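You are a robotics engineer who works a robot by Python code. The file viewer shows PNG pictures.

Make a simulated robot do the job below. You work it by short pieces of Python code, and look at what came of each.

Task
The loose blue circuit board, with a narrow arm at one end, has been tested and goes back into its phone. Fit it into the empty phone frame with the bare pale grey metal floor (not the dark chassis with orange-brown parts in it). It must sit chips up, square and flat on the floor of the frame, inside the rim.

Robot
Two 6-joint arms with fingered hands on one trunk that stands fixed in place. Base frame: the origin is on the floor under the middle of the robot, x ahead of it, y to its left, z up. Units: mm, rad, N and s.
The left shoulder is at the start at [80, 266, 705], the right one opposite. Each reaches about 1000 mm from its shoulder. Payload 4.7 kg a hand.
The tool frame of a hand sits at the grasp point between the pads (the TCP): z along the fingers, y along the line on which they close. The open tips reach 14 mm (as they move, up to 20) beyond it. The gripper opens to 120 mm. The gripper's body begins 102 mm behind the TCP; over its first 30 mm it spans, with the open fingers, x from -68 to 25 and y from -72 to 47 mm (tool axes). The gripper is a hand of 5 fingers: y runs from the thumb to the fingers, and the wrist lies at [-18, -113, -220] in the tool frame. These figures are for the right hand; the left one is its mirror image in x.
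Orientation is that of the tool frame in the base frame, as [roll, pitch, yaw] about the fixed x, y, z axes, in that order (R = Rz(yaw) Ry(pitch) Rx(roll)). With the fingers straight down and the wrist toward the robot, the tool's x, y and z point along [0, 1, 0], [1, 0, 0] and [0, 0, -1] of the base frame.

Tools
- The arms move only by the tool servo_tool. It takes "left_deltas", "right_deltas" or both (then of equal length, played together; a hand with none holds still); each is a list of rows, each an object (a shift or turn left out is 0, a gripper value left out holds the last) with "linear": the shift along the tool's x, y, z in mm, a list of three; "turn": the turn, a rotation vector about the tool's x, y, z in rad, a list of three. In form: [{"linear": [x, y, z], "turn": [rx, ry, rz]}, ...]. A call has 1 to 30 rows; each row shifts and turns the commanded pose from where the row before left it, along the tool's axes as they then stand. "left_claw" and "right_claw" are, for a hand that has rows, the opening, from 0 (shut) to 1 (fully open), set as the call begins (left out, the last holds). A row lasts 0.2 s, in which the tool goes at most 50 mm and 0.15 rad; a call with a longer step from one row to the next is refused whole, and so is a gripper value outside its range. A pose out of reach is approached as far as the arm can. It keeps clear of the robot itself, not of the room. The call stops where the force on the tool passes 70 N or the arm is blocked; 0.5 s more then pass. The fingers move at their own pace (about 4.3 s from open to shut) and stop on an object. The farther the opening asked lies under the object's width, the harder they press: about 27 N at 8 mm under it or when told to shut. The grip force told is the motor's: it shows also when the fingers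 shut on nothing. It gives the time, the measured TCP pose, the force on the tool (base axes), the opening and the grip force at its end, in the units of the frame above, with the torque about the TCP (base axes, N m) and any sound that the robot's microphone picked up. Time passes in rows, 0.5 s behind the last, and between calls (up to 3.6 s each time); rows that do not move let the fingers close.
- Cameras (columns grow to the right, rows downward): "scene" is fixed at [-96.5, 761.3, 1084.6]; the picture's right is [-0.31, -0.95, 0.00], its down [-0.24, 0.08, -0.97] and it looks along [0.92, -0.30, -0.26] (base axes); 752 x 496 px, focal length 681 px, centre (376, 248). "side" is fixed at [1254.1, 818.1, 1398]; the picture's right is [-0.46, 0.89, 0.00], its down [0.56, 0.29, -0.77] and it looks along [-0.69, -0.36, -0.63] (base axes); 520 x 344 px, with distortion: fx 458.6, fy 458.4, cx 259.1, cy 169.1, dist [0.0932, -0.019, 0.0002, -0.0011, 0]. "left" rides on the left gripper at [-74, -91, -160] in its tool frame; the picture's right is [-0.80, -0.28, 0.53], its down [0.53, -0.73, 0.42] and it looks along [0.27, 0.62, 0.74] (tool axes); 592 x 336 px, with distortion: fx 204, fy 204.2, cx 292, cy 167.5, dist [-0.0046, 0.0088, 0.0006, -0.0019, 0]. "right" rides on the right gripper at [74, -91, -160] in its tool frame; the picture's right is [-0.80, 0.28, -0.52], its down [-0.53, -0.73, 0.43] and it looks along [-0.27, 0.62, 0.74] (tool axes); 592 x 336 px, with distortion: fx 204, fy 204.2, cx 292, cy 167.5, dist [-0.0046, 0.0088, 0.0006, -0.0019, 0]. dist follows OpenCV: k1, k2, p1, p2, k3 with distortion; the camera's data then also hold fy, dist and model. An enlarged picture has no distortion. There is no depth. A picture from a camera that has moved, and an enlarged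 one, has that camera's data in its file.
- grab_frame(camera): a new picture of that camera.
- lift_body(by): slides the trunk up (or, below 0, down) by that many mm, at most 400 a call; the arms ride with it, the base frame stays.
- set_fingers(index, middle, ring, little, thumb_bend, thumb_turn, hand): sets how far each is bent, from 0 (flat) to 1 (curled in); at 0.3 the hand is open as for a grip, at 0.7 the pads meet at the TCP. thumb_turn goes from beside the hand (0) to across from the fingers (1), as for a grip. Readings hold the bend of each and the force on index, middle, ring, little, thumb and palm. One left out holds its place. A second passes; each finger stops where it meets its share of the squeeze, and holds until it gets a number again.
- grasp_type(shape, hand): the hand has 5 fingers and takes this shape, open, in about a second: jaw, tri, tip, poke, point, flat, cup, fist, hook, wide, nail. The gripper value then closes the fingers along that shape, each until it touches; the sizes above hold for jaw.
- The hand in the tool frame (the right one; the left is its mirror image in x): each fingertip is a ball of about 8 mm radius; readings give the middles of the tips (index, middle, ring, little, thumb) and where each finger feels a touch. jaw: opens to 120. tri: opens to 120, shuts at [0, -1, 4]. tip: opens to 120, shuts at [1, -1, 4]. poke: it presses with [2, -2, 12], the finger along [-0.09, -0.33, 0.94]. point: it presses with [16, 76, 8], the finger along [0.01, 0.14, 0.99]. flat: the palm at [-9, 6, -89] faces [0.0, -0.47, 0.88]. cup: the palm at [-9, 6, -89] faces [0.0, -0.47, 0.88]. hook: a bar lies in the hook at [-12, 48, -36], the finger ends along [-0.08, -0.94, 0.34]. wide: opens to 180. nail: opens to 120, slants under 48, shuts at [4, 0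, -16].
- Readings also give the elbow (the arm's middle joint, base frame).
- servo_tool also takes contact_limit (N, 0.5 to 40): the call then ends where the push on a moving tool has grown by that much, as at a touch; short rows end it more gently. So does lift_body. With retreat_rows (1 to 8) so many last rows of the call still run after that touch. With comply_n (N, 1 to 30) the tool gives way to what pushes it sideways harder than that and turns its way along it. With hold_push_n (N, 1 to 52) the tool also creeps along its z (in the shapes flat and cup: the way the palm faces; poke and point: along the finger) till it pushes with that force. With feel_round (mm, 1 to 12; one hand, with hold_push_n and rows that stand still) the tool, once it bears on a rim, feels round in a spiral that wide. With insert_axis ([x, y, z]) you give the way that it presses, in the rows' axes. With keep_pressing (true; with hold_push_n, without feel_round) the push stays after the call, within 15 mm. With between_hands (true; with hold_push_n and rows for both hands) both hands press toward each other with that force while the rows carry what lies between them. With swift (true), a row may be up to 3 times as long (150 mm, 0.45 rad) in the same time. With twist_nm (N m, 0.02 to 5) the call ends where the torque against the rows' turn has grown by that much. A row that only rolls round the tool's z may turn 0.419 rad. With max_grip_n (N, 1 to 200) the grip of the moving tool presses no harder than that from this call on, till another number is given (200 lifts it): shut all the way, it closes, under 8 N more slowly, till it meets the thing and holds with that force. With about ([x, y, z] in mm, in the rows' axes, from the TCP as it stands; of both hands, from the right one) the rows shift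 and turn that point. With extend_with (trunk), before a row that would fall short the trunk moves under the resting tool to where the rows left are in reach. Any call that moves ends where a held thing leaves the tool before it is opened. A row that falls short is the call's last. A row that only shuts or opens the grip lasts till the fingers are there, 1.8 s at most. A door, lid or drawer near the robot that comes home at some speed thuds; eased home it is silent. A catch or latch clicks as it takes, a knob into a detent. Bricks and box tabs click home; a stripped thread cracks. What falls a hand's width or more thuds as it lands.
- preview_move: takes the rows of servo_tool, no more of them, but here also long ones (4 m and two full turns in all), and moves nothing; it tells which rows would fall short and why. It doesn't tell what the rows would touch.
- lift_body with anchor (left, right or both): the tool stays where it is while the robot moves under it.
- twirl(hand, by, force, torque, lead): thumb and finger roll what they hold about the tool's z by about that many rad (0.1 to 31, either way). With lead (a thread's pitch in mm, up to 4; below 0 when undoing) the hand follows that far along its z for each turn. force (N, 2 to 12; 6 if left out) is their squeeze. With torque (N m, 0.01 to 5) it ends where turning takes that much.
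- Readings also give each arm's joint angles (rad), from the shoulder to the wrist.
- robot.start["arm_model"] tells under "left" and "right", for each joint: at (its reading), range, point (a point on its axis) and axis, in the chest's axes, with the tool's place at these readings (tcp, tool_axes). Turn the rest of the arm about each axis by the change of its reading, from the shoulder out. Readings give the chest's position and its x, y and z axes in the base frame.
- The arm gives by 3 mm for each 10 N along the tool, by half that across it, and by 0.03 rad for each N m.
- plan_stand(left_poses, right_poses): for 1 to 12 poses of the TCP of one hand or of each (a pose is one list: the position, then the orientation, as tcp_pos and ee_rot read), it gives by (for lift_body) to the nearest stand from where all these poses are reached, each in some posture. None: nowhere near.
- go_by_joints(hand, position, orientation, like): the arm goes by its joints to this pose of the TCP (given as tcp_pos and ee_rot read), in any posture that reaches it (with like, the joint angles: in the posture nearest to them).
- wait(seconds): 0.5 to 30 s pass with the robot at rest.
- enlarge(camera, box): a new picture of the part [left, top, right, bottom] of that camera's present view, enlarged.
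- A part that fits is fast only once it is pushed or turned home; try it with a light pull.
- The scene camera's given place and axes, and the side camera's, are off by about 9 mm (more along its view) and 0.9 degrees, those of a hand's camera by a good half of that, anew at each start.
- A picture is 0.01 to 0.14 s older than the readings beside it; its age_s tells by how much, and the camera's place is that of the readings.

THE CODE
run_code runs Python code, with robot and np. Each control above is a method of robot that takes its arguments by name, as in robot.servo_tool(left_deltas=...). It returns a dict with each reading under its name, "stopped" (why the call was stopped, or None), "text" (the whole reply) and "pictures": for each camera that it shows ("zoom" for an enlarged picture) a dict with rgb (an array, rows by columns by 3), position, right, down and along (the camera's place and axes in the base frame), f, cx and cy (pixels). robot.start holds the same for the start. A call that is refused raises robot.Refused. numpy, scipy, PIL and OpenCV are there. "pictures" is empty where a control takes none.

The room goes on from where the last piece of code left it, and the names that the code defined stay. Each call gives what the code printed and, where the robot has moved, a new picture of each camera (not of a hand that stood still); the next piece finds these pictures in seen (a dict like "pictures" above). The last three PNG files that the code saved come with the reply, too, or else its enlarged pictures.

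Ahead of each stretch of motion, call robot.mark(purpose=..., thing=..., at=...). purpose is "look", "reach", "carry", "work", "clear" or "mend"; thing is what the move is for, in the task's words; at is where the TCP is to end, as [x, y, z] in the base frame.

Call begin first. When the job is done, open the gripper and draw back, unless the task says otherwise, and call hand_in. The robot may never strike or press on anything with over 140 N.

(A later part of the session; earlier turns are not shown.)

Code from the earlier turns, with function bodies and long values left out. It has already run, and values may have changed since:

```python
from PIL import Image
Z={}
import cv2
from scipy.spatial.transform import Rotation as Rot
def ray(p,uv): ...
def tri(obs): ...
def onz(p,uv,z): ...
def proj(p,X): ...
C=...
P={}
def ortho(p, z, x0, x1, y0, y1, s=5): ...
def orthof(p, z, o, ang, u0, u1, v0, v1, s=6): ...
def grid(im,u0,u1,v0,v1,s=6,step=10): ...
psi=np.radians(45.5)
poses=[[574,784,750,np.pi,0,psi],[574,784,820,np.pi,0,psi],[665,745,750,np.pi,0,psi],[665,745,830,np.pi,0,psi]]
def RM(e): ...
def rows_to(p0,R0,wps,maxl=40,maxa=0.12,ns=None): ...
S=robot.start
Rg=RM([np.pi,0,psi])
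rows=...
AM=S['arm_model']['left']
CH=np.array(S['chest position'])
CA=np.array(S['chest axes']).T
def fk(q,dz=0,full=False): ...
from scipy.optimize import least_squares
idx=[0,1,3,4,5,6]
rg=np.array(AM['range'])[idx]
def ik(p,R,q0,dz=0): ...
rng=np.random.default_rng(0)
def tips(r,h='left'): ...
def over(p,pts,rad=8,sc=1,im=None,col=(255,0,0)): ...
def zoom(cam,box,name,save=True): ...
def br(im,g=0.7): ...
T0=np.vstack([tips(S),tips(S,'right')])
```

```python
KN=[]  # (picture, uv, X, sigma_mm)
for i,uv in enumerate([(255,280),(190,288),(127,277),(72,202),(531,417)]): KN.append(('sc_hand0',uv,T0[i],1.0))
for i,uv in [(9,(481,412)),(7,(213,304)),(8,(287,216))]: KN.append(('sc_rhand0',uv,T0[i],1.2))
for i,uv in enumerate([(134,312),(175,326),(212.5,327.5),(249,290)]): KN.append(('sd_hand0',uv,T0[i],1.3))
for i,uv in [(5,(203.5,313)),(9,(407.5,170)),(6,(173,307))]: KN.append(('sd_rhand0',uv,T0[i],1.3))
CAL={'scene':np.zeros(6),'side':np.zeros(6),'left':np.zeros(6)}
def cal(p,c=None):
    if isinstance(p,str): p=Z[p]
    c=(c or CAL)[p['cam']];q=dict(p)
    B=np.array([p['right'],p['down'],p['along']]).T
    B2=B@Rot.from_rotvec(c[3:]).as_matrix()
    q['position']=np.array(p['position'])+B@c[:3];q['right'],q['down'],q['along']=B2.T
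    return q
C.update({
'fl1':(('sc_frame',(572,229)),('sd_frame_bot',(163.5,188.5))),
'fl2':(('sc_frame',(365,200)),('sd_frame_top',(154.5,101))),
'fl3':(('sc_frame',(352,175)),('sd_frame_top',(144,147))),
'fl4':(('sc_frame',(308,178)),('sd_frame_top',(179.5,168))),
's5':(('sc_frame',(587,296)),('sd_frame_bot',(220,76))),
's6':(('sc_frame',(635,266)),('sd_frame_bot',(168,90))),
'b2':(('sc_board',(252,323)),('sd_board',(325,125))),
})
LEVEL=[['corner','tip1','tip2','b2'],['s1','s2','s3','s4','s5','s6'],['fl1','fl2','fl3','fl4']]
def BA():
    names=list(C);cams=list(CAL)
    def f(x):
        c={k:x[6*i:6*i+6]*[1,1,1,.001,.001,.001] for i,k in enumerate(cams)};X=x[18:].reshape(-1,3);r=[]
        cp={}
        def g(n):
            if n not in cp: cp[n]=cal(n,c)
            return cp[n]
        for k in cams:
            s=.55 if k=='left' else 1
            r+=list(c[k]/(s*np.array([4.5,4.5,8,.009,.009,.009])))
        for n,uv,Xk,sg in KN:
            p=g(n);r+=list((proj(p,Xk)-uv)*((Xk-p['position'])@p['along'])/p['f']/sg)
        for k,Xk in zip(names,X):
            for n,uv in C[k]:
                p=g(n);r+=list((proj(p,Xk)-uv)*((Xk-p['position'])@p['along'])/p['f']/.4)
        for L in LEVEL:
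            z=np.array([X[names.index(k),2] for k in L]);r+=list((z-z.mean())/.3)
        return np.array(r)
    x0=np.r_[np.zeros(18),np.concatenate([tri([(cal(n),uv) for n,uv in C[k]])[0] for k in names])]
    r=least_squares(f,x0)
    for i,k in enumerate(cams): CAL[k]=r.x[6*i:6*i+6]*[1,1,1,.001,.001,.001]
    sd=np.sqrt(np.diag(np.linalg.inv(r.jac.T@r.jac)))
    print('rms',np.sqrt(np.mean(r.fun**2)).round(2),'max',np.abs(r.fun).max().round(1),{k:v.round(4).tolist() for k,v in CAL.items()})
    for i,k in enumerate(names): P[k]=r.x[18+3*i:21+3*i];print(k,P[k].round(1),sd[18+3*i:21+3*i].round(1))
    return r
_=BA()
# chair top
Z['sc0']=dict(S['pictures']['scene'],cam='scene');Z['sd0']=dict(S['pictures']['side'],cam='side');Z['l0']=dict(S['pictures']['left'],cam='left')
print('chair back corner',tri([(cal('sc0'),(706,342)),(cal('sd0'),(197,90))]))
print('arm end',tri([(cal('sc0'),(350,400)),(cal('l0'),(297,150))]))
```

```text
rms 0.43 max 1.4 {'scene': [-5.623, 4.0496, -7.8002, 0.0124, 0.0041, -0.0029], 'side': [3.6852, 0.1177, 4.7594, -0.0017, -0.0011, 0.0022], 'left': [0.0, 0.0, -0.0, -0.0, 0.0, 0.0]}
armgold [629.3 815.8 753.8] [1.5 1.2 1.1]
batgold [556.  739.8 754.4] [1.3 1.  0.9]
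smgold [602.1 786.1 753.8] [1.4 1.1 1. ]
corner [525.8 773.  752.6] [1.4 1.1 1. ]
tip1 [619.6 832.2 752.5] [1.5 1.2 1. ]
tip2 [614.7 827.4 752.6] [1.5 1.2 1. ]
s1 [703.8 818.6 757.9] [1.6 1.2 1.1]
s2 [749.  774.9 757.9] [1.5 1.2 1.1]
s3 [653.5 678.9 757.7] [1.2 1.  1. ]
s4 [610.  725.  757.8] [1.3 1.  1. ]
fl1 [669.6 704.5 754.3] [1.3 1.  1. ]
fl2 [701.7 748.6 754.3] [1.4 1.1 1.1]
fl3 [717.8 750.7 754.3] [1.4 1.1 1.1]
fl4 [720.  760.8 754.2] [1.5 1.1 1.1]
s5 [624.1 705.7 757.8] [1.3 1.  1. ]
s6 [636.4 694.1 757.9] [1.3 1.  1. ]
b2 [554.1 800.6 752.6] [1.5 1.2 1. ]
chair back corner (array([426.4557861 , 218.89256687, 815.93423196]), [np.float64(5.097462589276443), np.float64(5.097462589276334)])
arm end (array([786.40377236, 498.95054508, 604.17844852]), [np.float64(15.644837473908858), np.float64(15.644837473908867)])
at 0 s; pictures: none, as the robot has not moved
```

```python
fc=(P['s1']+P['s2']+P['s3']+P['s4'])/4
d=(P['s1']+P['s2']-P['s3']-P['s4']);fa=np.arctan2(d[1],d[0]);print(fc,np.degrees(fa))
ims=[grid(orthof(cal(n),753.9,fc,fa,-76,76,-42,42,7),-76,76,-42,42,7) for n in['sc_frame','sd_frame']]
Image.fromarray(np.hstack(ims)).save('of.png')
bc=np.array([577,787]);ba=np.radians(45.5)
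ims=[grid(orthof(cal(n),752.6,bc,ba,-60,68,-32,38,8),-60,68,-32,38,8) for n in['sc_board','sd_board']]
Image.fromarray(np.hstack(ims)).save('ob.png')
```

```text
[679.08429995 749.34440711 757.81302522] 45.02227436111935
at 0 s; pictures: of.png, ob.png
```

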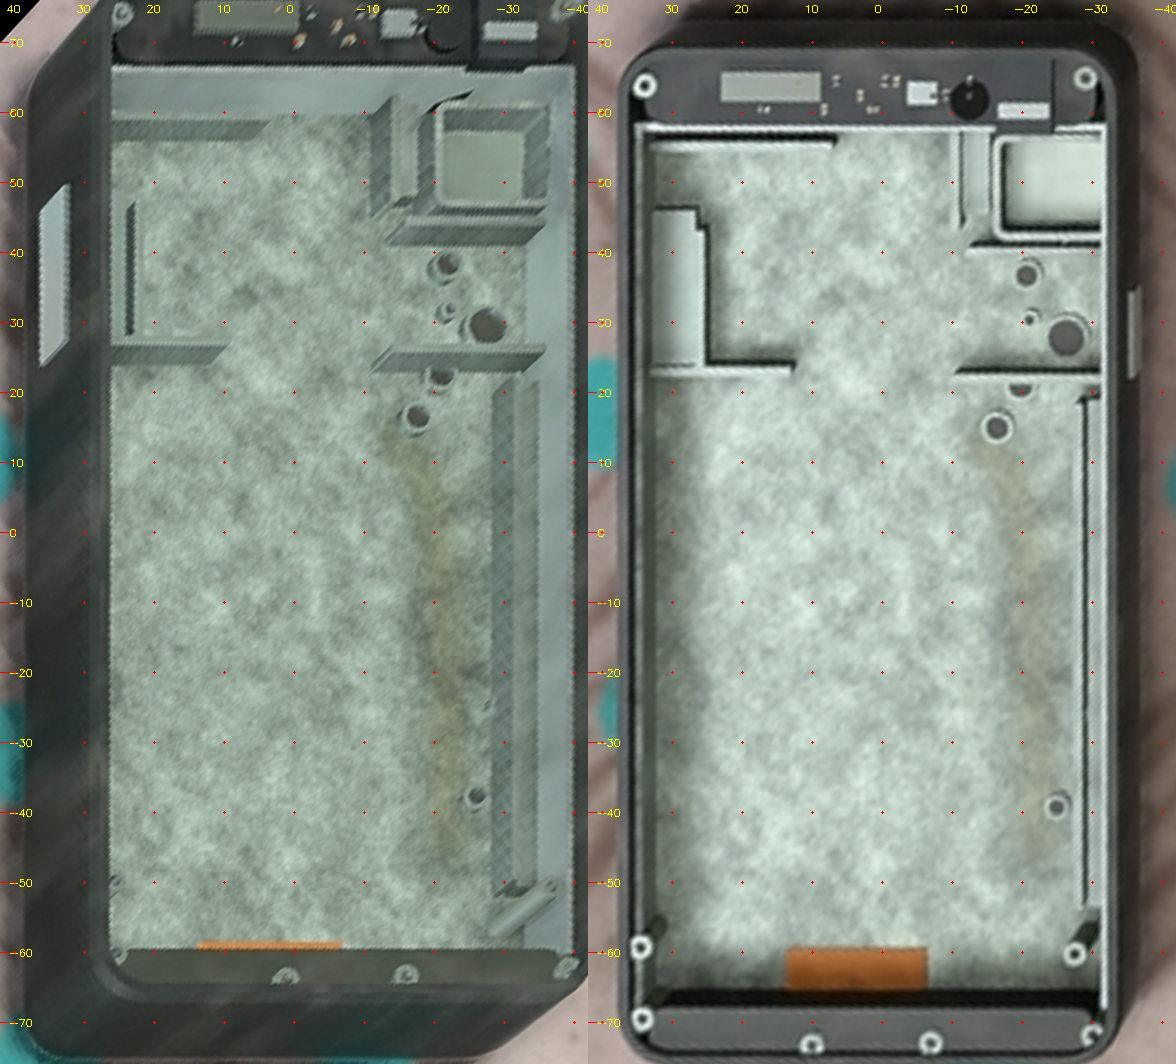

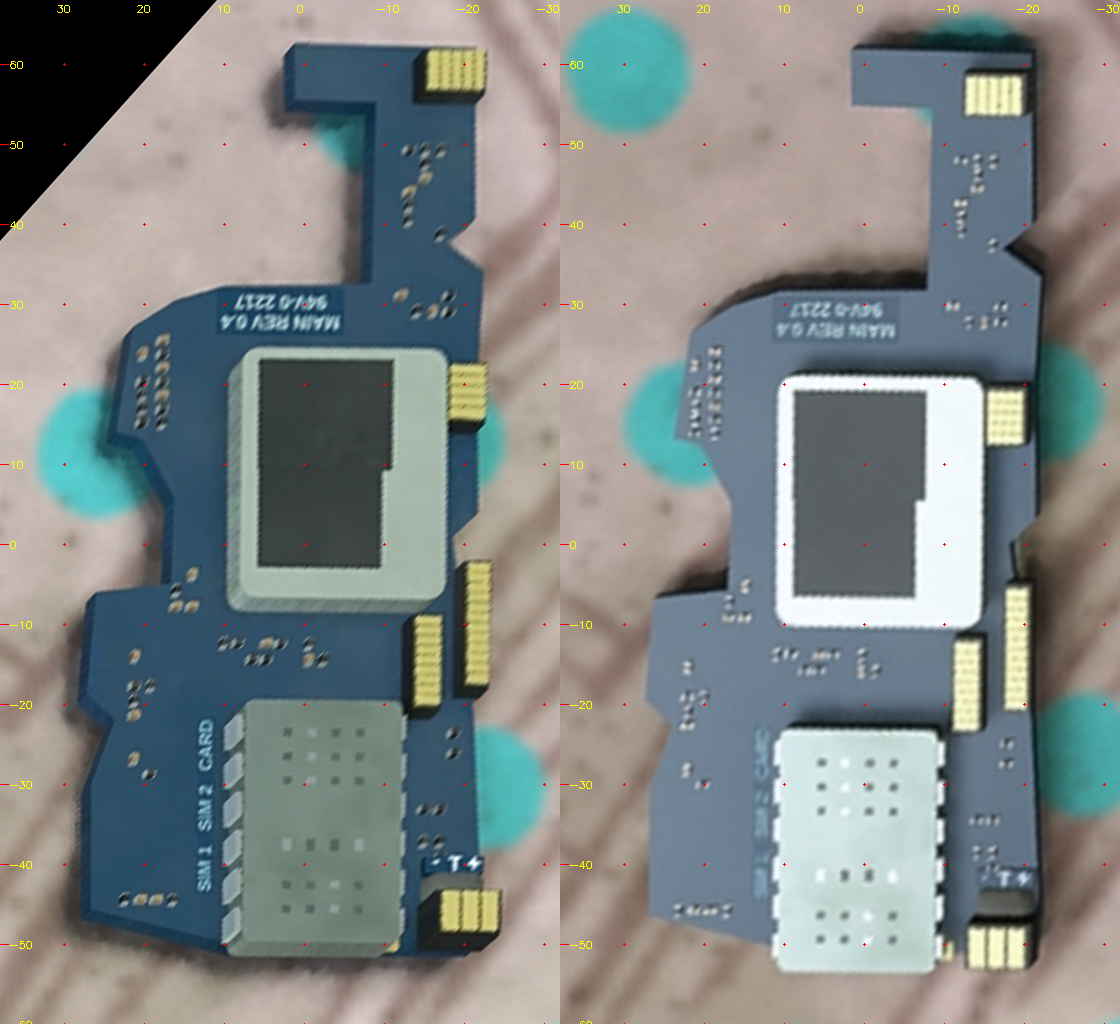

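```python
OUT=np.array([(61.8,1.3),(61.8,-21),(40.5,-21),(37.5,-18),(34,-22),(4,-21.6),(0.5,-18.5),(-5,-19),(-20,-21),(-40,-21.7),(-50,-21.5),(-51,-10),(-50.5,10),(-46,26.8),(-31,26.7),(-21.5,24.3),(-19,27.2),(-6,26.2),(-5,16.8),(5.5,16.6),(12,20),(13.5,23.7),(26.5,21.5),(30.5,16),(32,10),(32.3,-8),(54.8,-8.5),(55,1.3)])
m=cv2.moments(OUT.astype(np.float32));print('centroid',m['m10']/m['m00'],m['m01']/m['m00'])
q=np.array(S['left_joint angles']);p0=np.array(S['left_tcp_pos']);R0=RM(S['left_ee_rot'])
for dz in range(0,241,60):
    q,e=ik(p0,R0,q,dz);print(dz,q.round(2),round(e,1),fk(q,dz,True)[2][3].round())
p1=np.array([578,786,800])
for t in np.linspace(0,1,7):
    q,e=ik(p0+(p1-p0)*t,RM([np.pi,0,np.radians(90-44.5*t)]),q,240);print(round(t,2),q.round(2),round(e,1),fk(q,240,True)[2][3].round())
for z in [745]:
    q,e=ik(np.array([580,789,z]),Rg,q,240);print(q.round(2),e)
for tl in [0,2,3,4,5,6,8]:
    R=Rot.from_rotvec(np.radians(tl)*np.array([.707,-.707,0])).as_matrix()@RM([np.pi,0,np.radians(45)])
    q2,e=ik(np.array([676,745,747]),R,q,240);print(tl,q2.round(2),round(e,1))
```

```text
centroid -3.985335461067196 -0.48349467910564287
0 [ 0.47  2.51  0.    1.82  2.41 -1.19  0.31] 0.0 [  -7.  522. 1037.]
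60 [ 0.56  2.34  0.    2.    2.2  -1.19  0.51] 0.0 [   6.  576. 1052.]
120 [ 0.74  2.01  0.    2.17  1.93 -1.42  0.76] 0.0 [  68.  650. 1017.]
180 [ 0.69  1.92  0.    2.29  1.81 -1.43  0.87] 16.4 [  96.  662. 1049.]
240 [ 0.52  1.92  0.    2.4   1.67 -1.31  0.97] 26.5 [  99.  664. 1105.]
0.0 [ 0.52  1.92  0.    2.4   1.67 -1.32  0.97] 26.2 [  99.  664. 1105.]
0.17 [ 0.33  1.92  0.    2.17  1.71 -1.18  0.59] 46.7 [ 101.  665. 1100.]
0.33 [ 0.15  1.92  0.    1.91  1.89 -1.05  0.11] 47.6 [ 102.  667. 1095.]
0.5 [-0.01  1.92  0.    1.67  2.15 -0.97 -0.38] 27.8 [ 102.  668. 1090.]
0.67 [ 0.11  1.73  0.    1.48  2.09 -1.16 -0.63] 0.0 [ 111.  687. 1016.]
0.83 [ 0.49  1.45  0.    1.12  1.81 -1.56 -0.88] 0.0 [191. 680. 928.]
1.0 [ 0.95  1.28  0.    0.47  1.38 -1.81 -1.39] 0.0 [301. 636. 948.]
[ 0.87  1.24  0.    0.46  1.42 -1.74 -1.44] 5.079066897556644e-13
0 [ 1.17  1.1   0.    0.17  1.14 -1.63 -1.52] 13.7
2 [ 1.17  1.1   0.    0.17  1.14 -1.61 -1.54] 7.7
3 [ 1.17  1.1   0.    0.17  1.14 -1.6  -1.55] 4.8
4 [ 1.17  1.1   0.    0.17  1.14 -1.6  -1.56] 1.8
5 [ 1.09  1.11  0.    0.3   1.2  -1.61 -1.5 ] 0.0
6 [ 1.03  1.11  0.    0.41  1.25 -1.61 -1.44] 0.0
8 [ 0.95  1.13  0.    0.54  1.3  -1.59 -1.39] 0.0
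at 0 s; pictures: none, as the robot has not moved
```

```python
q=np.array(S['left_joint angles']);pa=p0+[0,0,240];ph=np.array([578,786,785.])
def Rtool(ps,tl):
    return RM([np.pi,0,np.radians(ps)])@Rot.from_rotvec([0,np.radians(tl),0]).as_matrix()
print(Rtool(45.5,3)[:,2])
ok=True
for t in np.linspace(0,1,9):
    q,e=ik(pa+(ph-pa)*t,Rtool(90-44.5*t,3*t),q,240);print(round(t,2),q.round(2),round(e,1),fk(q,240,True)[2][3].round());ok&=e<5
def show(r,keys=('tcp_pos','ee_rot','wrist_force','moment','width','grasp_force','finger forces','fingertips','joint angles')):
    print('t',r['t'],'stopped',r['stopped'])
    for k in keys: print('  ',k,r.get('left_'+k))
    print('   chest',r['chest position'])
if ok:
    robot.mark(purpose='reach',thing='blue circuit board',at=[578,786,750])
    r=robot.lift_body(by=240);show(r)
    r=robot.grasp_type(shape='nail',hand='left');show(r)
```

```text
[ 0.03668276  0.03732864 -0.99862953]
0.0 [ 0.47  2.51  0.    1.82  2.41 -1.19  0.31] 0.0 [  -7.  522. 1278.]
0.12 [ 0.51  2.28  0.    1.85  2.22 -1.24  0.28] 0.0 [  26.  593. 1217.]
0.25 [ 0.69  1.92  0.    1.82  1.96 -1.49  0.26] 4.0 [  95.  662. 1110.]
0.38 [ 0.5   1.92  0.    1.71  2.   -1.38 -0.  ] 16.8 [  98.  663. 1105.]
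0.5 [ 0.3   1.92  0.    1.59  2.1  -1.26 -0.3 ] 16.2 [ 101.  665. 1100.]
0.62 [ 0.1   1.92  0.    1.48  2.24 -1.14 -0.6 ] 2.2 [ 102.  667. 1094.]
0.75 [ 0.4   1.61  0.    1.31  1.92 -1.43 -0.7 ] 0.0 [151. 687. 980.]
0.88 [ 0.56  1.44  0.    1.05  1.75 -1.6  -0.96] 0.0 [205. 676. 931.]
1.0 [ 0.8   1.3   0.    0.64  1.51 -1.73 -1.33] 0.0 [274. 649. 923.]
at 0 s; pictures: none, as the robot has not moved
```

```python
qa=np.array(S['left_joint angles']);qb,_=ik(ph,Rtool(45.5,3),[0.8,1.3,0,.64,1.51,-1.73,-1.33],240)
zs=[]
for t in np.linspace(0,1,11):
    p,R=fk(qa+(qb-qa)*t,240);zs.append(p[2]);print(round(t,1),p.round(),np.degrees(Rot.from_matrix(R).as_euler('xyz')).round())
if min(zs)>780:
    robot.mark(purpose='reach',thing='blue circuit board',at=[578,786,750])
    r=robot.lift_body(by=240);show(r)
    r=robot.grasp_type(shape='nail',hand='left');show(r)
```

```text
0.0 [ 405.  427. 1163.] [180.  -0.  90.]
0.1 [ 421.  484. 1182.] [176.  -3.  85.]
0.2 [ 437.  545. 1188.] [172.  -6.  81.]
0.3 [ 452.  606. 1180.] [170.  -8.  78.]
0.4 [ 468.  665. 1158.] [170. -10.  75.]
0.5 [ 485.  718. 1121.] [170. -11.  73.]
0.6 [ 503.  761. 1071.] [171. -12.  69.]
0.7 [ 523.  792. 1009.] [173. -11.  65.]
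0.8 [543. 807. 938.] [176.  -9.  59.]
0.9 [562. 805. 862.] [178.  -7.  53.]
1.0 [578. 786. 785.] [180.  -3.  45.]
t 3.4 stopped None
   tcp_pos [409.1, 429.2, 1158.3]
   ee_rot [3.14, 0.002, 1.569]
   wrist_force [-0.4, -0.5, 0.3]
   moment [-0.04, 0.02, 0.01]
   width 119.7
   grasp_force 0.0
   finger forces [0.0, 0.0, 0.1, 0.0, 0.0, 0.0]
   fingertips [[-6.9, 68.1, 3.4], [13.1, 68.6, 4.9], [32.9, 69.8, 0.5], [50.4, 67.1, -21.9], [-0.7, -69.4, 3.4]]
   joint angles [0.48, 2.517, 0.0, 1.826, 2.412, -1.192, 0.309]
   chest [3.7, 2.2, 940.4]
t 4.3 stopped None
   tcp_pos [408.9, 428.9, 1160.9]
   ee_rot [3.14, 0.002, 1.569]
   wrist_force [-0.6, 0.3, -0.6]
   moment [0.01, -0.04, 0.0]
   width 115.9
   grasp_force 0.0
   finger forces [0.0, 0.0, 0.0, 0.1, 0.0, 0.0]
   fingertips [[0.2, 63.0, 5.9], [10.4, -3.6, -50.9], [29.3, -9.2, -59.1], [42.5, -10.9, -66.9], [0.4, -68.8, 2.2]]
   joint angles [0.48, 2.519, 0.0, 1.824, 2.414, -1.192, 0.309]
   chest [3.5, 2.1, 940.4]
at 4 s; pictures: scene, right, left, side
```

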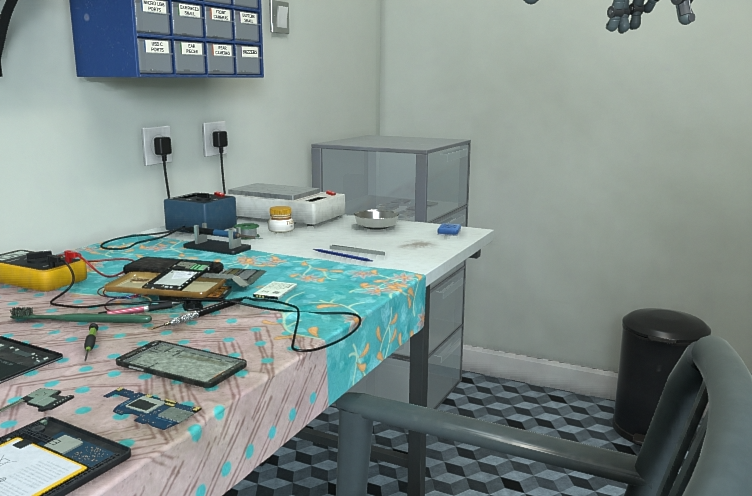

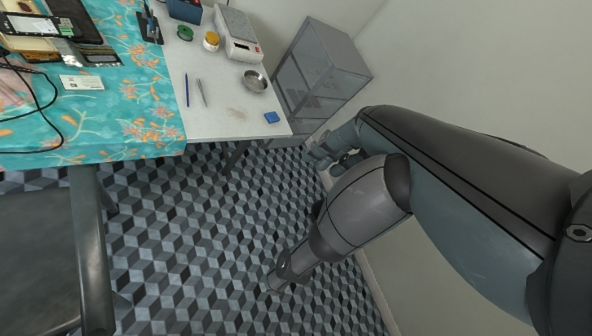

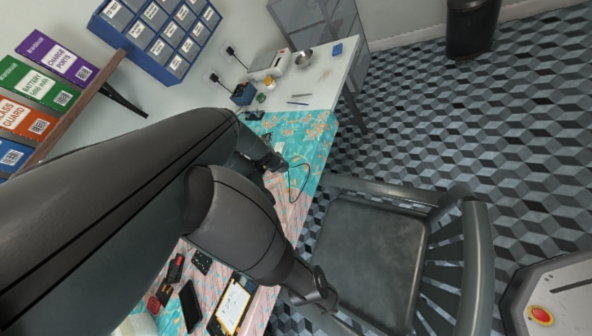

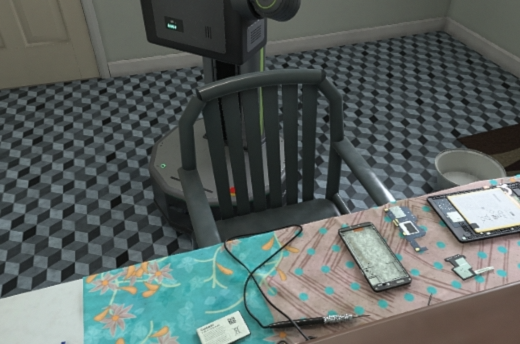

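```python
cur=r
pa=np.array(cur['left_tcp_pos']);Ra=RM(cur['left_ee_rot']);qa=np.array(cur['left_joint angles'])
N=16
ss=np.cumsum([.4,.8,1,1,1,1,1,1,1,1,1,1,1,.9,.6,.3]);ss/=ss[-1]
ctrl=np.array([560,770,1010.])
wps=[];q=qa.copy();off=pa-fk(qa,237.7)[0];print(off)
for t in ss:
    p=(1-t)**2*pa+2*t*(1-t)*ctrl+t*t*ph;Rw=Rtool(90-44.5*t,3*t)
    q2=qa[1]+(qb[1]-qa[1])*(1-(1-t)**1.4)
    def f(x):
        qq=np.zeros(7);qq[idx]=x;pp,RR=fk(qq,237.7)
        return np.r_[pp+off-p,100*Rot.from_matrix(RR@Rw.T).as_rotvec(),300*(1-t)**2*(qq[1]-q2)]
    x=least_squares(f,q[idx]).x;q=np.zeros(7);q[idx]=x
    Rw2=fk(q,237.7)[1] if t<1 else Rw
    wps.append((p,Rw2));print(p.round(),np.degrees(Rot.from_matrix(Rw2).as_euler('xyz')).round(),q.round(2))
rows=rows_to(pa,Ra,wps,maxl=49.9,maxa=.149);print(len(rows))
pv=robot.preview_move(left_deltas=rows);print(pv['text'])
if 'would fall short' not in pv['text']:
    cur=robot.servo_tool(left_deltas=rows,left_claw=46/120);show(cur)
```

```text
[ 3.68963364  1.77038399 -0.73742452]
[ 417.  448. 1152.] [-180.   -0.   89.] [ 0.47  2.47  0.    1.8   2.38 -1.21  0.28]
[ 434.  485. 1134.] [-179.   -1.   86.] [ 0.44  2.37  0.    1.75  2.31 -1.24  0.2 ]
[ 453.  528. 1112.] [-179.   -1.   83.] [ 0.42  2.26  0.    1.69  2.24 -1.27  0.1 ]
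[ 471.  568. 1088.] [-179.   -1.   80.] [ 0.41  2.15  0.    1.62  2.18 -1.3  -0.01]
[ 488.  604. 1064.] [180.  -1.  77.] [ 0.41  2.04  0.    1.55  2.12 -1.33 -0.13]
[ 503.  637. 1039.] [179.  -1.  74.] [ 0.43  1.94  0.    1.48  2.06 -1.36 -0.23]
[ 517.  667. 1013.] [178.  -2.  71.] [ 0.48  1.82  0.    1.41  1.98 -1.42 -0.34]
[529. 694. 986.] [178.  -2.  68.] [ 0.57  1.7   0.    1.31  1.87 -1.51 -0.45]
[540. 717. 959.] [179.  -2.  64.] [ 0.65  1.6   0.    1.2   1.78 -1.61 -0.57]
[550. 737. 931.] [180.  -2.  61.] [ 0.69  1.53  0.    1.09  1.71 -1.67 -0.71]
[558. 753. 902.] [180.  -2.  58.] [ 0.72  1.47  0.    0.99  1.66 -1.69 -0.84]
[565. 767. 872.] [180.  -2.  54.] [ 0.74  1.42  0.    0.9   1.62 -1.71 -0.97]
[571. 777. 842.] [-180.   -3.   51.] [ 0.76  1.38  0.    0.81  1.59 -1.72 -1.1 ]
[575. 783. 814.] [-180.   -3.   48.] [ 0.77  1.34  0.    0.74  1.56 -1.73 -1.21]
[577. 785. 795.] [-180.   -3.   46.] [ 0.77  1.32  0.    0.7   1.54 -1.73 -1.27]
[578. 786. 785.] [180.  -3.  45.] [ 0.77  1.31  0.    0.68  1.54 -1.73 -1.31]
17
left hand would fall short: row 10, 11, 12, 13, 14, 15, 16 (row 10: joint 4 at its end (1 is at the shoulder); short by 7.0 mm and 0.017 rad; another posture of the arm reaches the last pose; with extend_with the robot looks for a place from which the rows are in reach)
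left fingertips at the last pose, as now bent (base frame): [[621.0, 743.0, 781.0], [579.0, 795.0, 837.0], [589.0, 812.0, 848.0], [595.0, 823.0, 856.0], [527.0, 835.0, 785.0]]
at 4 s; pictures: scene, side
```

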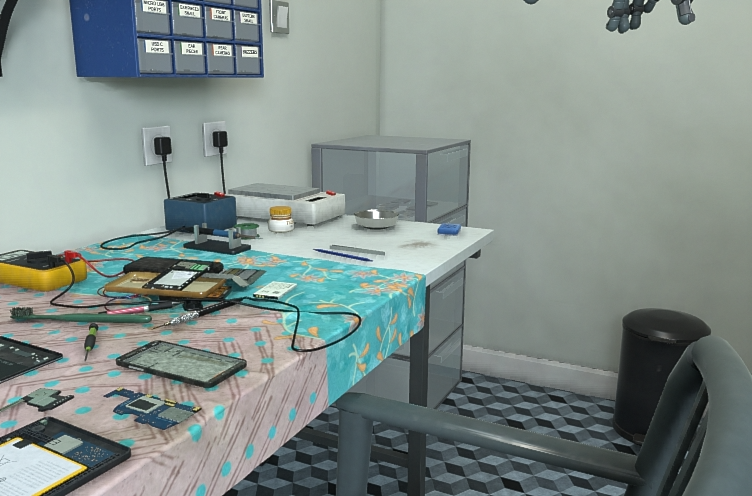

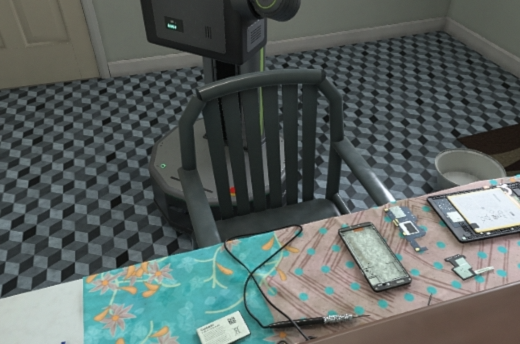

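```python
pj=np.array([570,776,860.]);Rj=Rtool(48,3)
qj,e=ik(pj-off,Rj,qb,237.7);print(qj.round(2),e)
robot.mark(purpose='reach',thing='blue circuit board',at=[578,786,775])
cur=robot.go_by_joints(hand='left',position=pj.tolist(),orientation=Rot.from_matrix(Rj).as_euler('xyz').tolist(),like=qj.tolist());show(cur)
def pose(r): return np.array(r['left_tcp_pos']),RM(r['left_ee_rot'])
ph=np.array([578,786,775.])
rows=rows_to(*pose(cur),[(ph,Rtool(45.5,3))],ns=[12])
pv=robot.preview_move(left_deltas=rows);print(pv['text'])
if 'would fall short' not in pv['text'] and not cur['stopped']:
    cur=robot.servo_tool(left_deltas=rows,left_claw=46/120);show(cur)
```

```text
[ 0.84  1.37  0.    0.76  1.54 -1.79 -1.16] 1.6876103568111046e-13
t 9.7 stopped None
   tcp_pos [569.2, 776.1, 859.9]
   ee_rot [-3.14, -0.054, 0.839]
   wrist_force [-0.9, 0.0, -0.2]
   moment [0.02, 0.04, 0.0]
   width 112.1
   grasp_force 0.1
   finger forces [0.0, 0.0, 0.0, 0.0, 0.0, 0.0]
   fingertips [[0.2, 63.0, 5.9], [10.9, -3.9, -56.0], [29.6, -9.3, -64.8], [42.8, -10.6, -74.0], [0.4, -68.8, 2.2]]
   joint angles [0.834, 1.377, 0.0, 0.771, 1.55, -1.785, -1.152]
   chest [4.1, 2.8, 942.7]
every row is in reach
left fingertips at the last pose, as now bent (base frame): [[624.0, 741.0, 770.0], [581.0, 794.0, 832.0], [591.0, 811.0, 842.0], [599.0, 820.0, 851.0], [530.0, 834.0, 773.0]]
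t 12.8 stopped None
   tcp_pos [577.7, 786.4, 774.5]
   ee_rot [3.135, -0.044, 0.794]
   wrist_force [0.3, -0.6, 0.1]
   moment [0.03, -0.02, 0.01]
   width 46.1
   grasp_force 0.1
   finger forces [0.0, 0.0, 0.0, 0.0, 0.0, 0.0]
   fingertips [[-2.0, 30.9, -14.6], [10.9, -3.9, -56.0], [29.6, -9.3, -64.8], [42.8, -10.6, -74.0], [-0.6, -31.8, -17.5]]
   joint angles [0.754, 1.304, 0.0, 0.682, 1.552, -1.71, -1.307]
   chest [4.1, 2.9, 942.7]
at 13 s; pictures: scene, left, side
```

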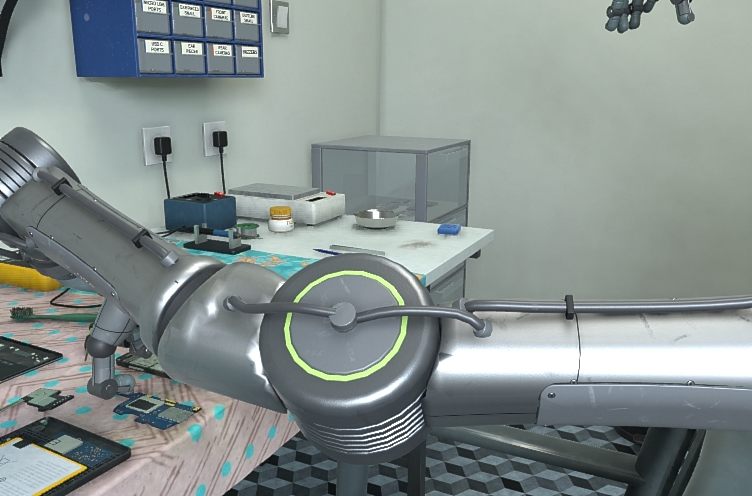

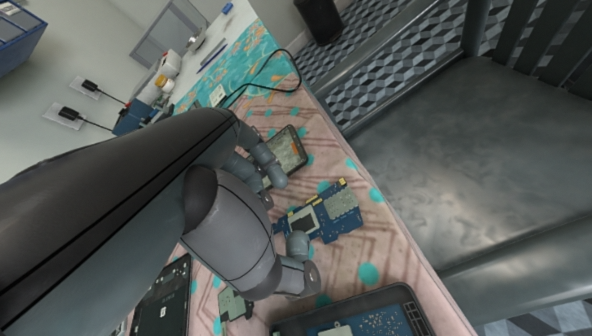

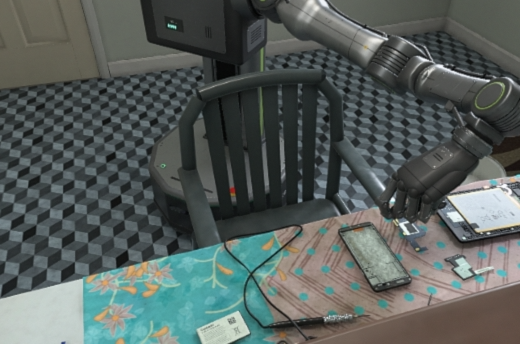

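```python
T1=tips(cur);print(T1.round(1));H1=cur
zoom('scene',[75,350,205,436],'sc_h1',False);zoom('side',[360,190,450,250],'sd_h1',False);zoom('left',[220,150,400,270],'l_h1',False)
Image.fromarray(br(over(cal('sc_h1'),T1[[0,4]],sc=1.5))).save('a.png')
Image.fromarray(br(over(cal('sd_h1'),T1[[0,4]],sc=2))).save('b.png')
im=over(cal('l_h1'),T1[[0,4]],sc=2);im=over(cal('l_h1'),list(P.values()),rad=0,sc=2,im=im,col=(0,255,0))
Image.fromarray(br(im)).save('c.png')
```

```text
[[597.8 762.9 789.2]
 [580.6 795.4 830.9]
 [589.5 812.3 840.5]
 [597.5 822.3 850.2]
 [554.  807.8 791.7]]
at 13 s; pictures: a.png, b.png, c.png
```

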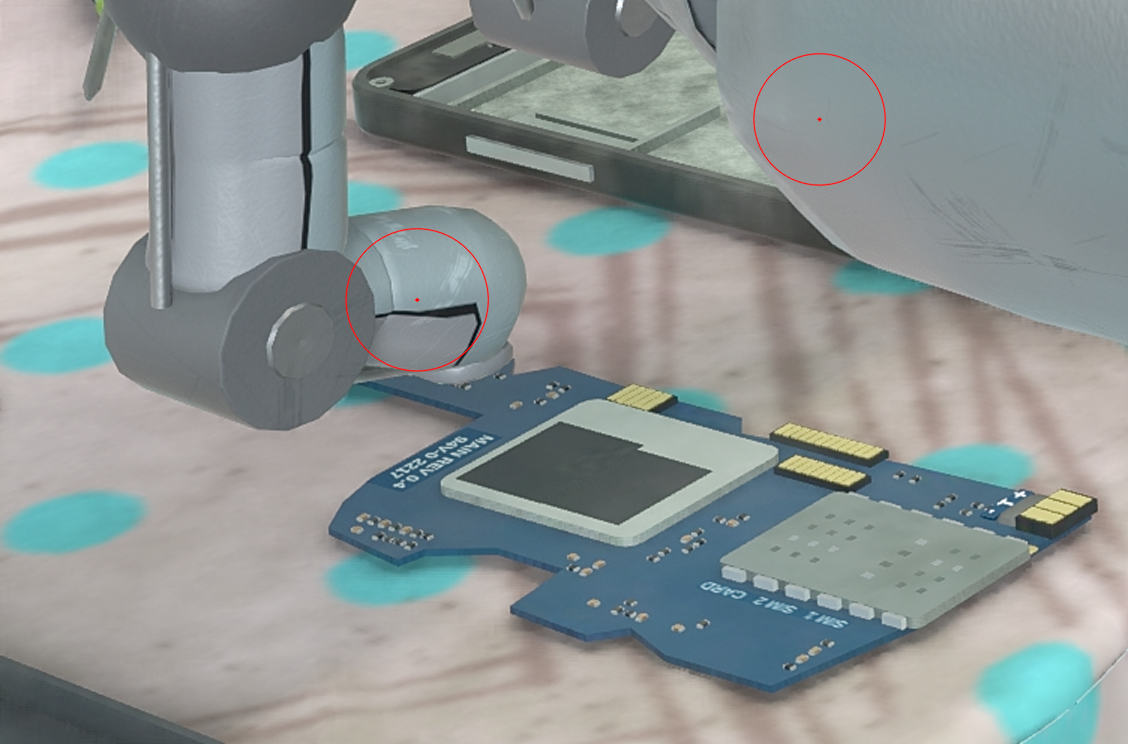

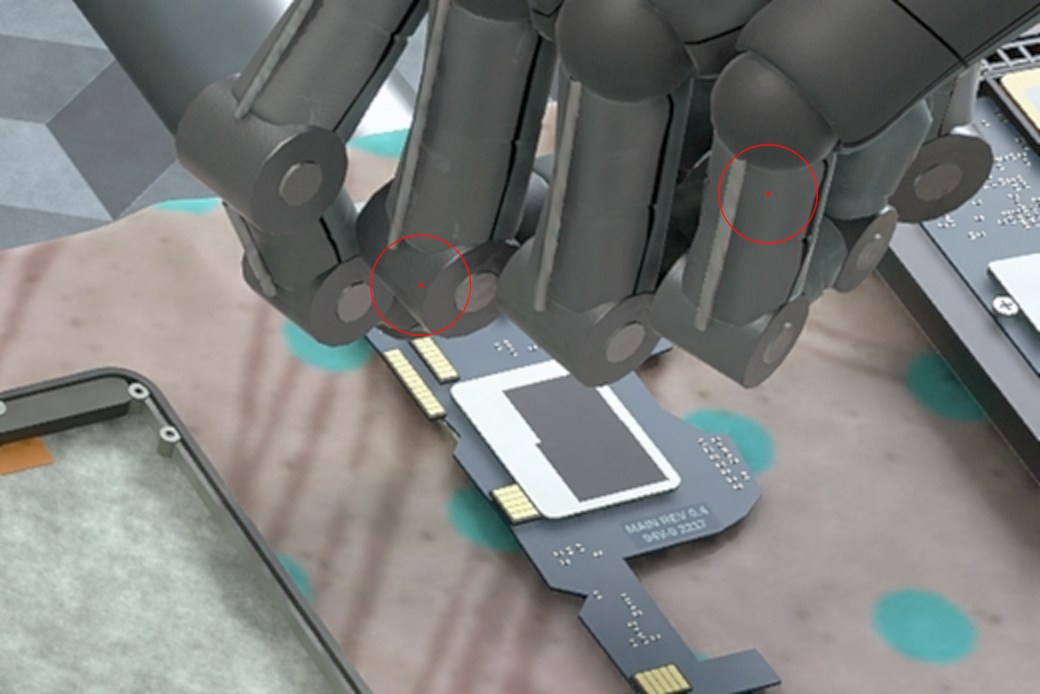

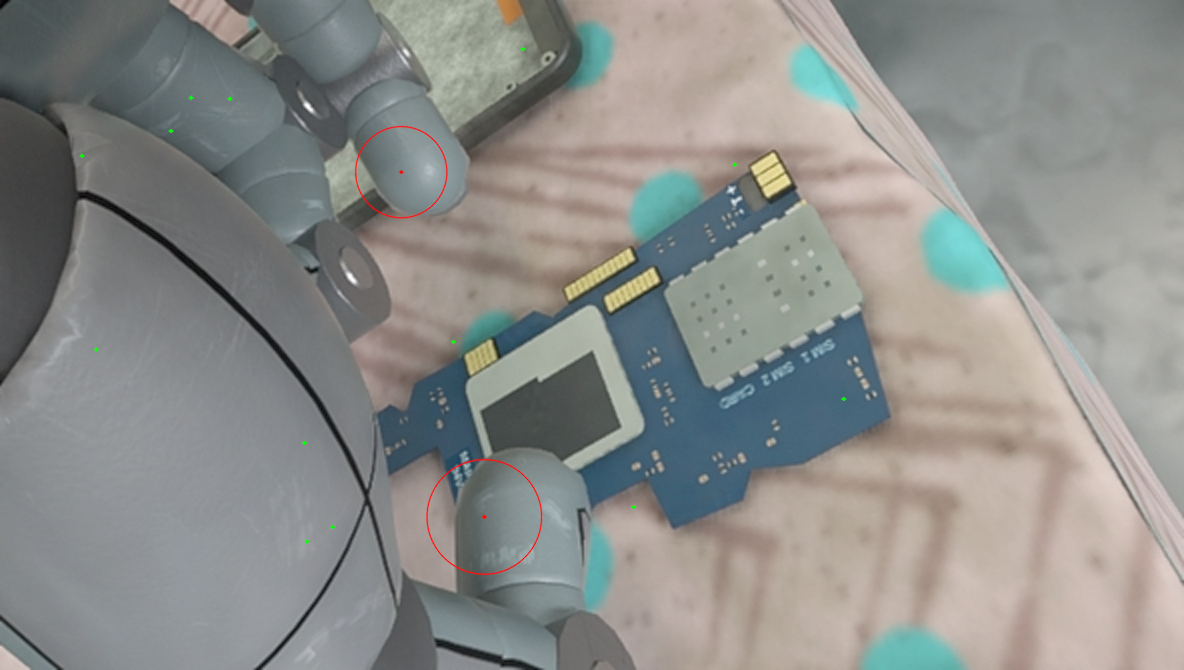

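```python
for k,uv in dict(batgold=(771,173),smgold=(481,355),corner=(889,415),b2=(674,525),s4=(548,58)).items():
    C[k]=tuple(C[k][:2])+(('l_h1',(uv[0]/2-.25,uv[1]/2-.25)),)
KN0=list(KN)
Rh=pose(H1)[1]
def loc(X,o,ang):
    X=np.asarray(X);a=np.array([np.cos(ang),np.sin(ang)]);b=np.array([-a[1],a[0]]);D=X[...,:2]-np.asarray(o)[:2]
    return np.stack([D@a,D@b],-1)
def glob(L,o,ang,z):
    L=np.asarray(L,float);a=np.array([np.cos(ang),np.sin(ang)]);b=np.array([-a[1],a[0]])
    xy=np.asarray(o)[:2]+L[...,:1]*a+L[...,1:2]*b
    return np.concatenate([xy,np.full(xy.shape[:-1]+(1,),z)],-1)
BK=['armgold','batgold','smgold','corner','tip1','tip2','b2'];FK=['s1','s2','s3','s4','s5','s6','fl1','fl2','fl3','fl4']
BL={k:np.r_[loc(P[k],bc,ba),P[k][2]-752.6] for k in BK};FL={k:np.r_[loc(P[k],fc,fa),P[k][2]-753.9] for k in FK}
def fit2(Ls,x0):
    f=lambda x:np.concatenate([glob(L[:2],x[:2],x[3],x[2]+L[2])-P[k] for k,L in Ls.items()])
    return least_squares(f,x0).x
import io,contextlib
for dl in [0,1.5,3,2]:
    KN=[(n,uv,X+[0,0,-dl],s) for n,uv,X,s in KN0]
    ti=T1[0]+dl*Rh@[0,-.9,.42];tt=T1[4]+dl*Rh@[0,.96,.26]
    KN+=[('l_h1',(208,81.5),ti,.7),('l_h1',(261.5,256.5),tt,.7),('sc_h1',(443/1.5,287/1.5),tt,.7)]
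    with contextlib.redirect_stdout(io.StringIO()): rr=BA()
    B=fit2(BL,[577,787,752,.8]);F=fit2(FL,[679,749,754,.8])
    print(dl,'cost',round(rr.cost,1),'board',B[:3].round(1),np.degrees(B[3]).round(2),'frame',F[:3].round(1),np.degrees(F[3]).round(2),'tips in board',loc(T1[[0,4]],B,B[3]).round(1).tolist())
print(CAL)
```

```text
0 cost 22.1 board [574.7 789.4 751.9] 45.68 frame [677.3 751.7 753. ] 45.2 tips in board [[-2.8, -35.0], [-1.3, 27.7]]
1.5 cost 28.2 board [575.6 788.9 750.9] 45.63 frame [678.  751.2 752.1] 45.13 tips in board [[-3.1, -34.1], [-1.7, 28.7]]
3 cost 42.2 board [576.5 788.5 750. ] 45.59 frame [678.8 750.8 751.2] 45.07 tips in board [[-3.4, -33.1], [-2.0, 29.6]]
2 cost 32.0 board [575.9 788.8 750.6] 45.62 frame [678.3 751.1 751.8] 45.11 tips in board [[-3.2, -33.7], [-1.8, 29.0]]
{'scene': array([-5.64802118e+00,  4.93057623e+00, -1.03002063e+01,  1.09366580e-02,
        3.17530394e-03, -2.75109897e-03]), 'side': array([ 4.71461173e+00, -2.66373350e-01,  3.46436585e+00, -3.93856397e-03,
       -1.20902294e-03,  4.30792733e-04]), 'left': array([-4.02306258e+00,  1.48236144e+00,  5.25360618e+00,  1.87452804e-03,
        1.91184107e-04,  3.21951438e-03])}
at 13 s; pictures: none, as the robot has not moved
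```

```python
dl=0.8
KN=[(n,uv,X+[0,0,-dl],s) for n,uv,X,s in KN0]
ti=T1[0]+dl*Rh@[0,-.9,.42];tt=T1[4]+dl*Rh@[0,.96,.26]
KN+=[('l_h1',(208,81.5),ti,.7),('l_h1',(261.5,256.5),tt,.7),('sc_h1',(443/1.5,287/1.5),tt,.7)]
with contextlib.redirect_stdout(io.StringIO()): rr=BA()
B=fit2(BL,[577,787,752,.8]);F=fit2(FL,[679,749,754,.8]);print(B,F)
L=loc(T1[[0,4]],B,B[3]);du=1.8-L[1,0];dv=-1.8-L[:,1].mean();print(du,dv)
p,R=pose(cur);tg=glob([du,dv],p,B[3],748.0);print(tg)
robot.mark(purpose='reach',thing='blue circuit board',at=tg.round(1).tolist())
mid=p+(tg-p)*[.9,.9,.7]
cur=robot.servo_tool(left_deltas=rows_to(p,R,[(mid,R),(tg,R)],ns=[3,2]),contact_limit=3);show(cur)
def look3(tag,sc=[75,365,205,451],sd=[360,195,450,255],lf=[220,150,400,270],mark=True):
    T=tips(cur)[[0,4]] if mark else []
    zoom('scene',sc,'sc_'+tag,False);zoom('side',sd,'sd_'+tag,False);zoom('left',lf,'l_'+tag,False)
    Image.fromarray(br(over(cal('sc_'+tag),T,rad=0,sc=1.5),.8)).save('a.png')
    Image.fromarray(br(over(cal('sd_'+tag),T,rad=0,sc=2),.8)).save('b.png')
    Image.fromarray(br(over(cal('l_'+tag),T,rad=0,sc=2),.8)).save('c.png')
look3('h2');H2=cur;print(loc(tips(cur)[[0,4]],B,B[3]),tips(cur)[[0,4],2])
```

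```text
[575.20282692 789.15128221 751.37303665   0.79679156] [677.67407881 751.45125104 752.53972364   0.78820717]
3.29278894685935 1.347535066437907
[579.03802968 789.69666291 748.        ]
t 14.5 stopped None
   tcp_pos [581.3, 788.4, 749.2]
   ee_rot [3.135, -0.046, 0.794]
   wrist_force [0.0, 0.6, 0.6]
   moment [-0.02, 0.0, 0.0]
   width 46.1
   grasp_force 0.1
   finger forces [0.0, 0.1, 0.0, 0.0, 0.1, 0.0]
   fingertips [[-2.0, 30.9, -14.6], [10.9, -3.9, -56.0], [29.6, -9.3, -64.8], [42.8, -10.6, -74.0], [-0.6, -31.8, -17.5]]
   joint angles [0.738, 1.281, 0.0, 0.649, 1.543, -1.682, -1.351]
   chest [4.1, 2.9, 942.7]
[[  0.96011958 -35.68082126]
 [  2.41937132  27.03310551]] [763.89576745 766.444095  ]
at 14 s; pictures: scene, left, side, a.png, b.png, c.png
```

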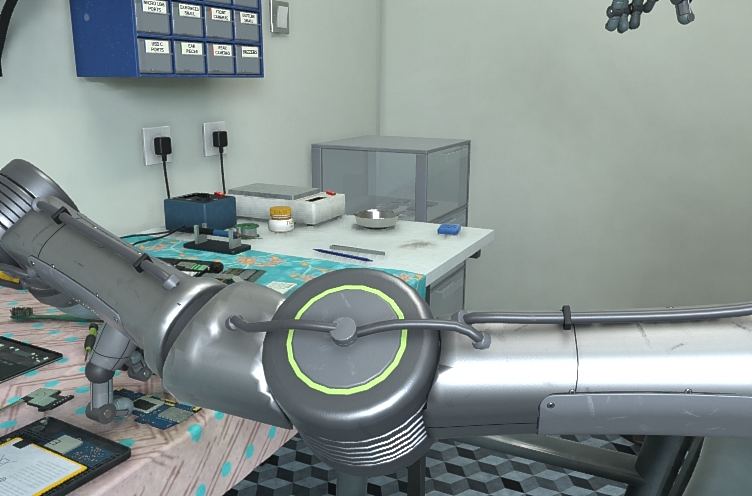

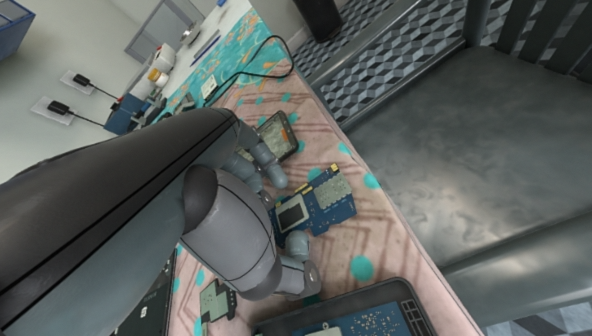

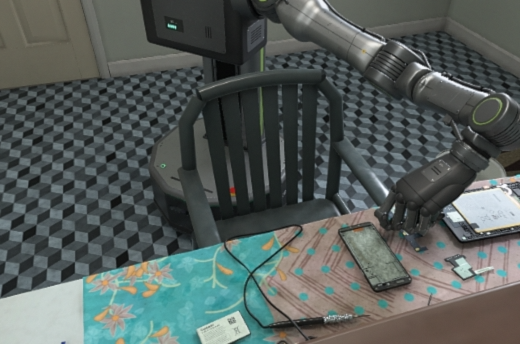

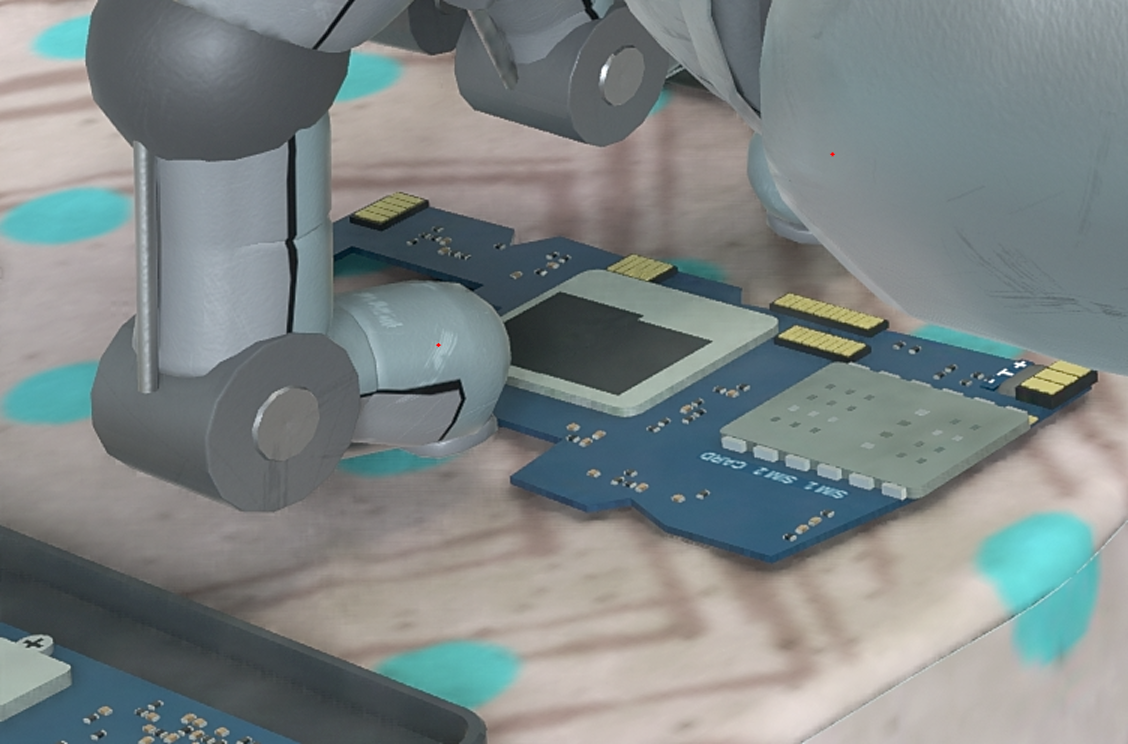

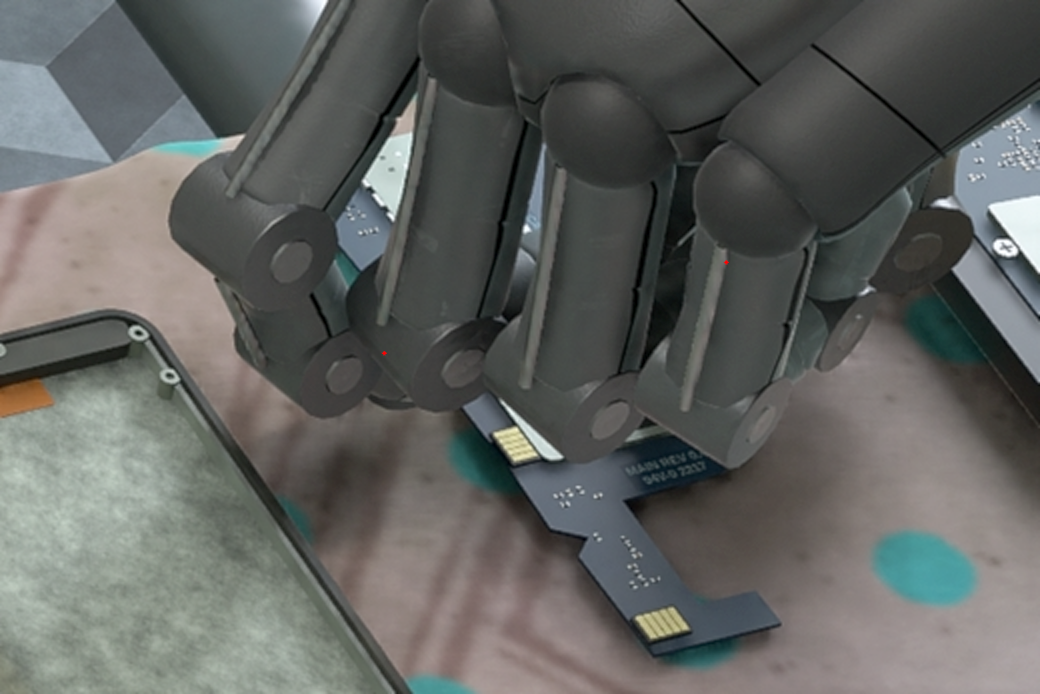

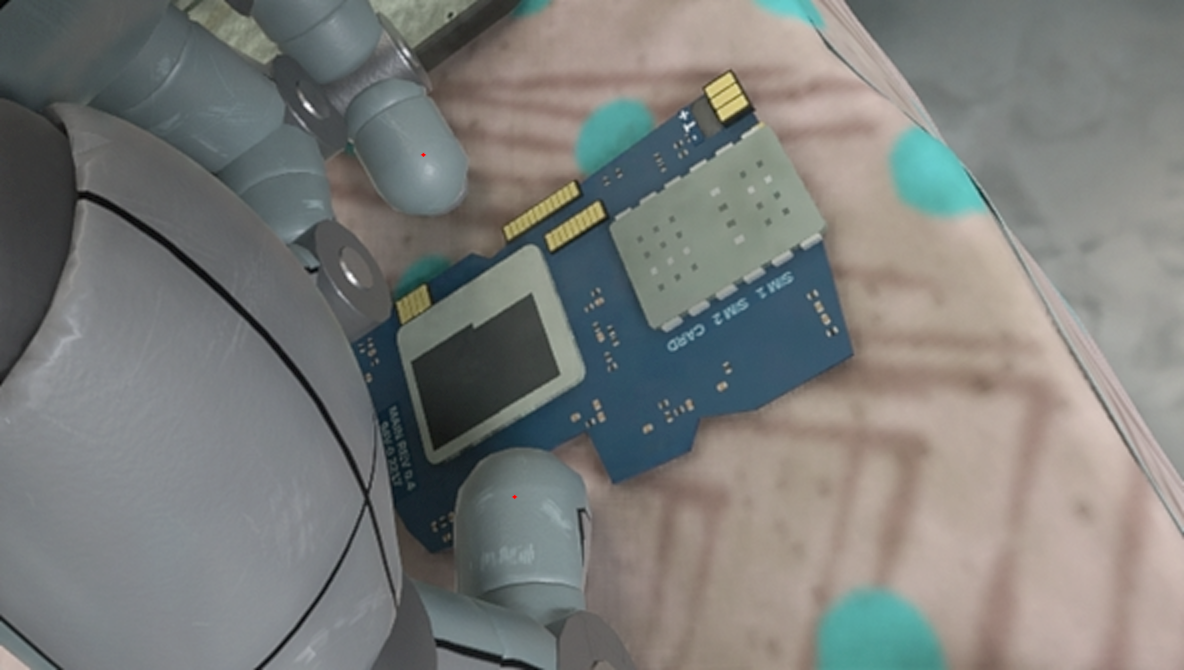

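```python
g=robot.grab_frame(camera='left');print(g['text'][:700]);print(g.keys())
print(Z['l_h2']['position']-Z['l_h1']['position'],pose(H2)[0]-pose(H1)[0])
```

```text
taken
dict_keys(['stopped', 'text', 'taken', 'pictures'])
[  1.7   4.3 -24.6] [  3.6   2.  -25.3]
at 14 s; pictures: none, as the robot has not moved
```

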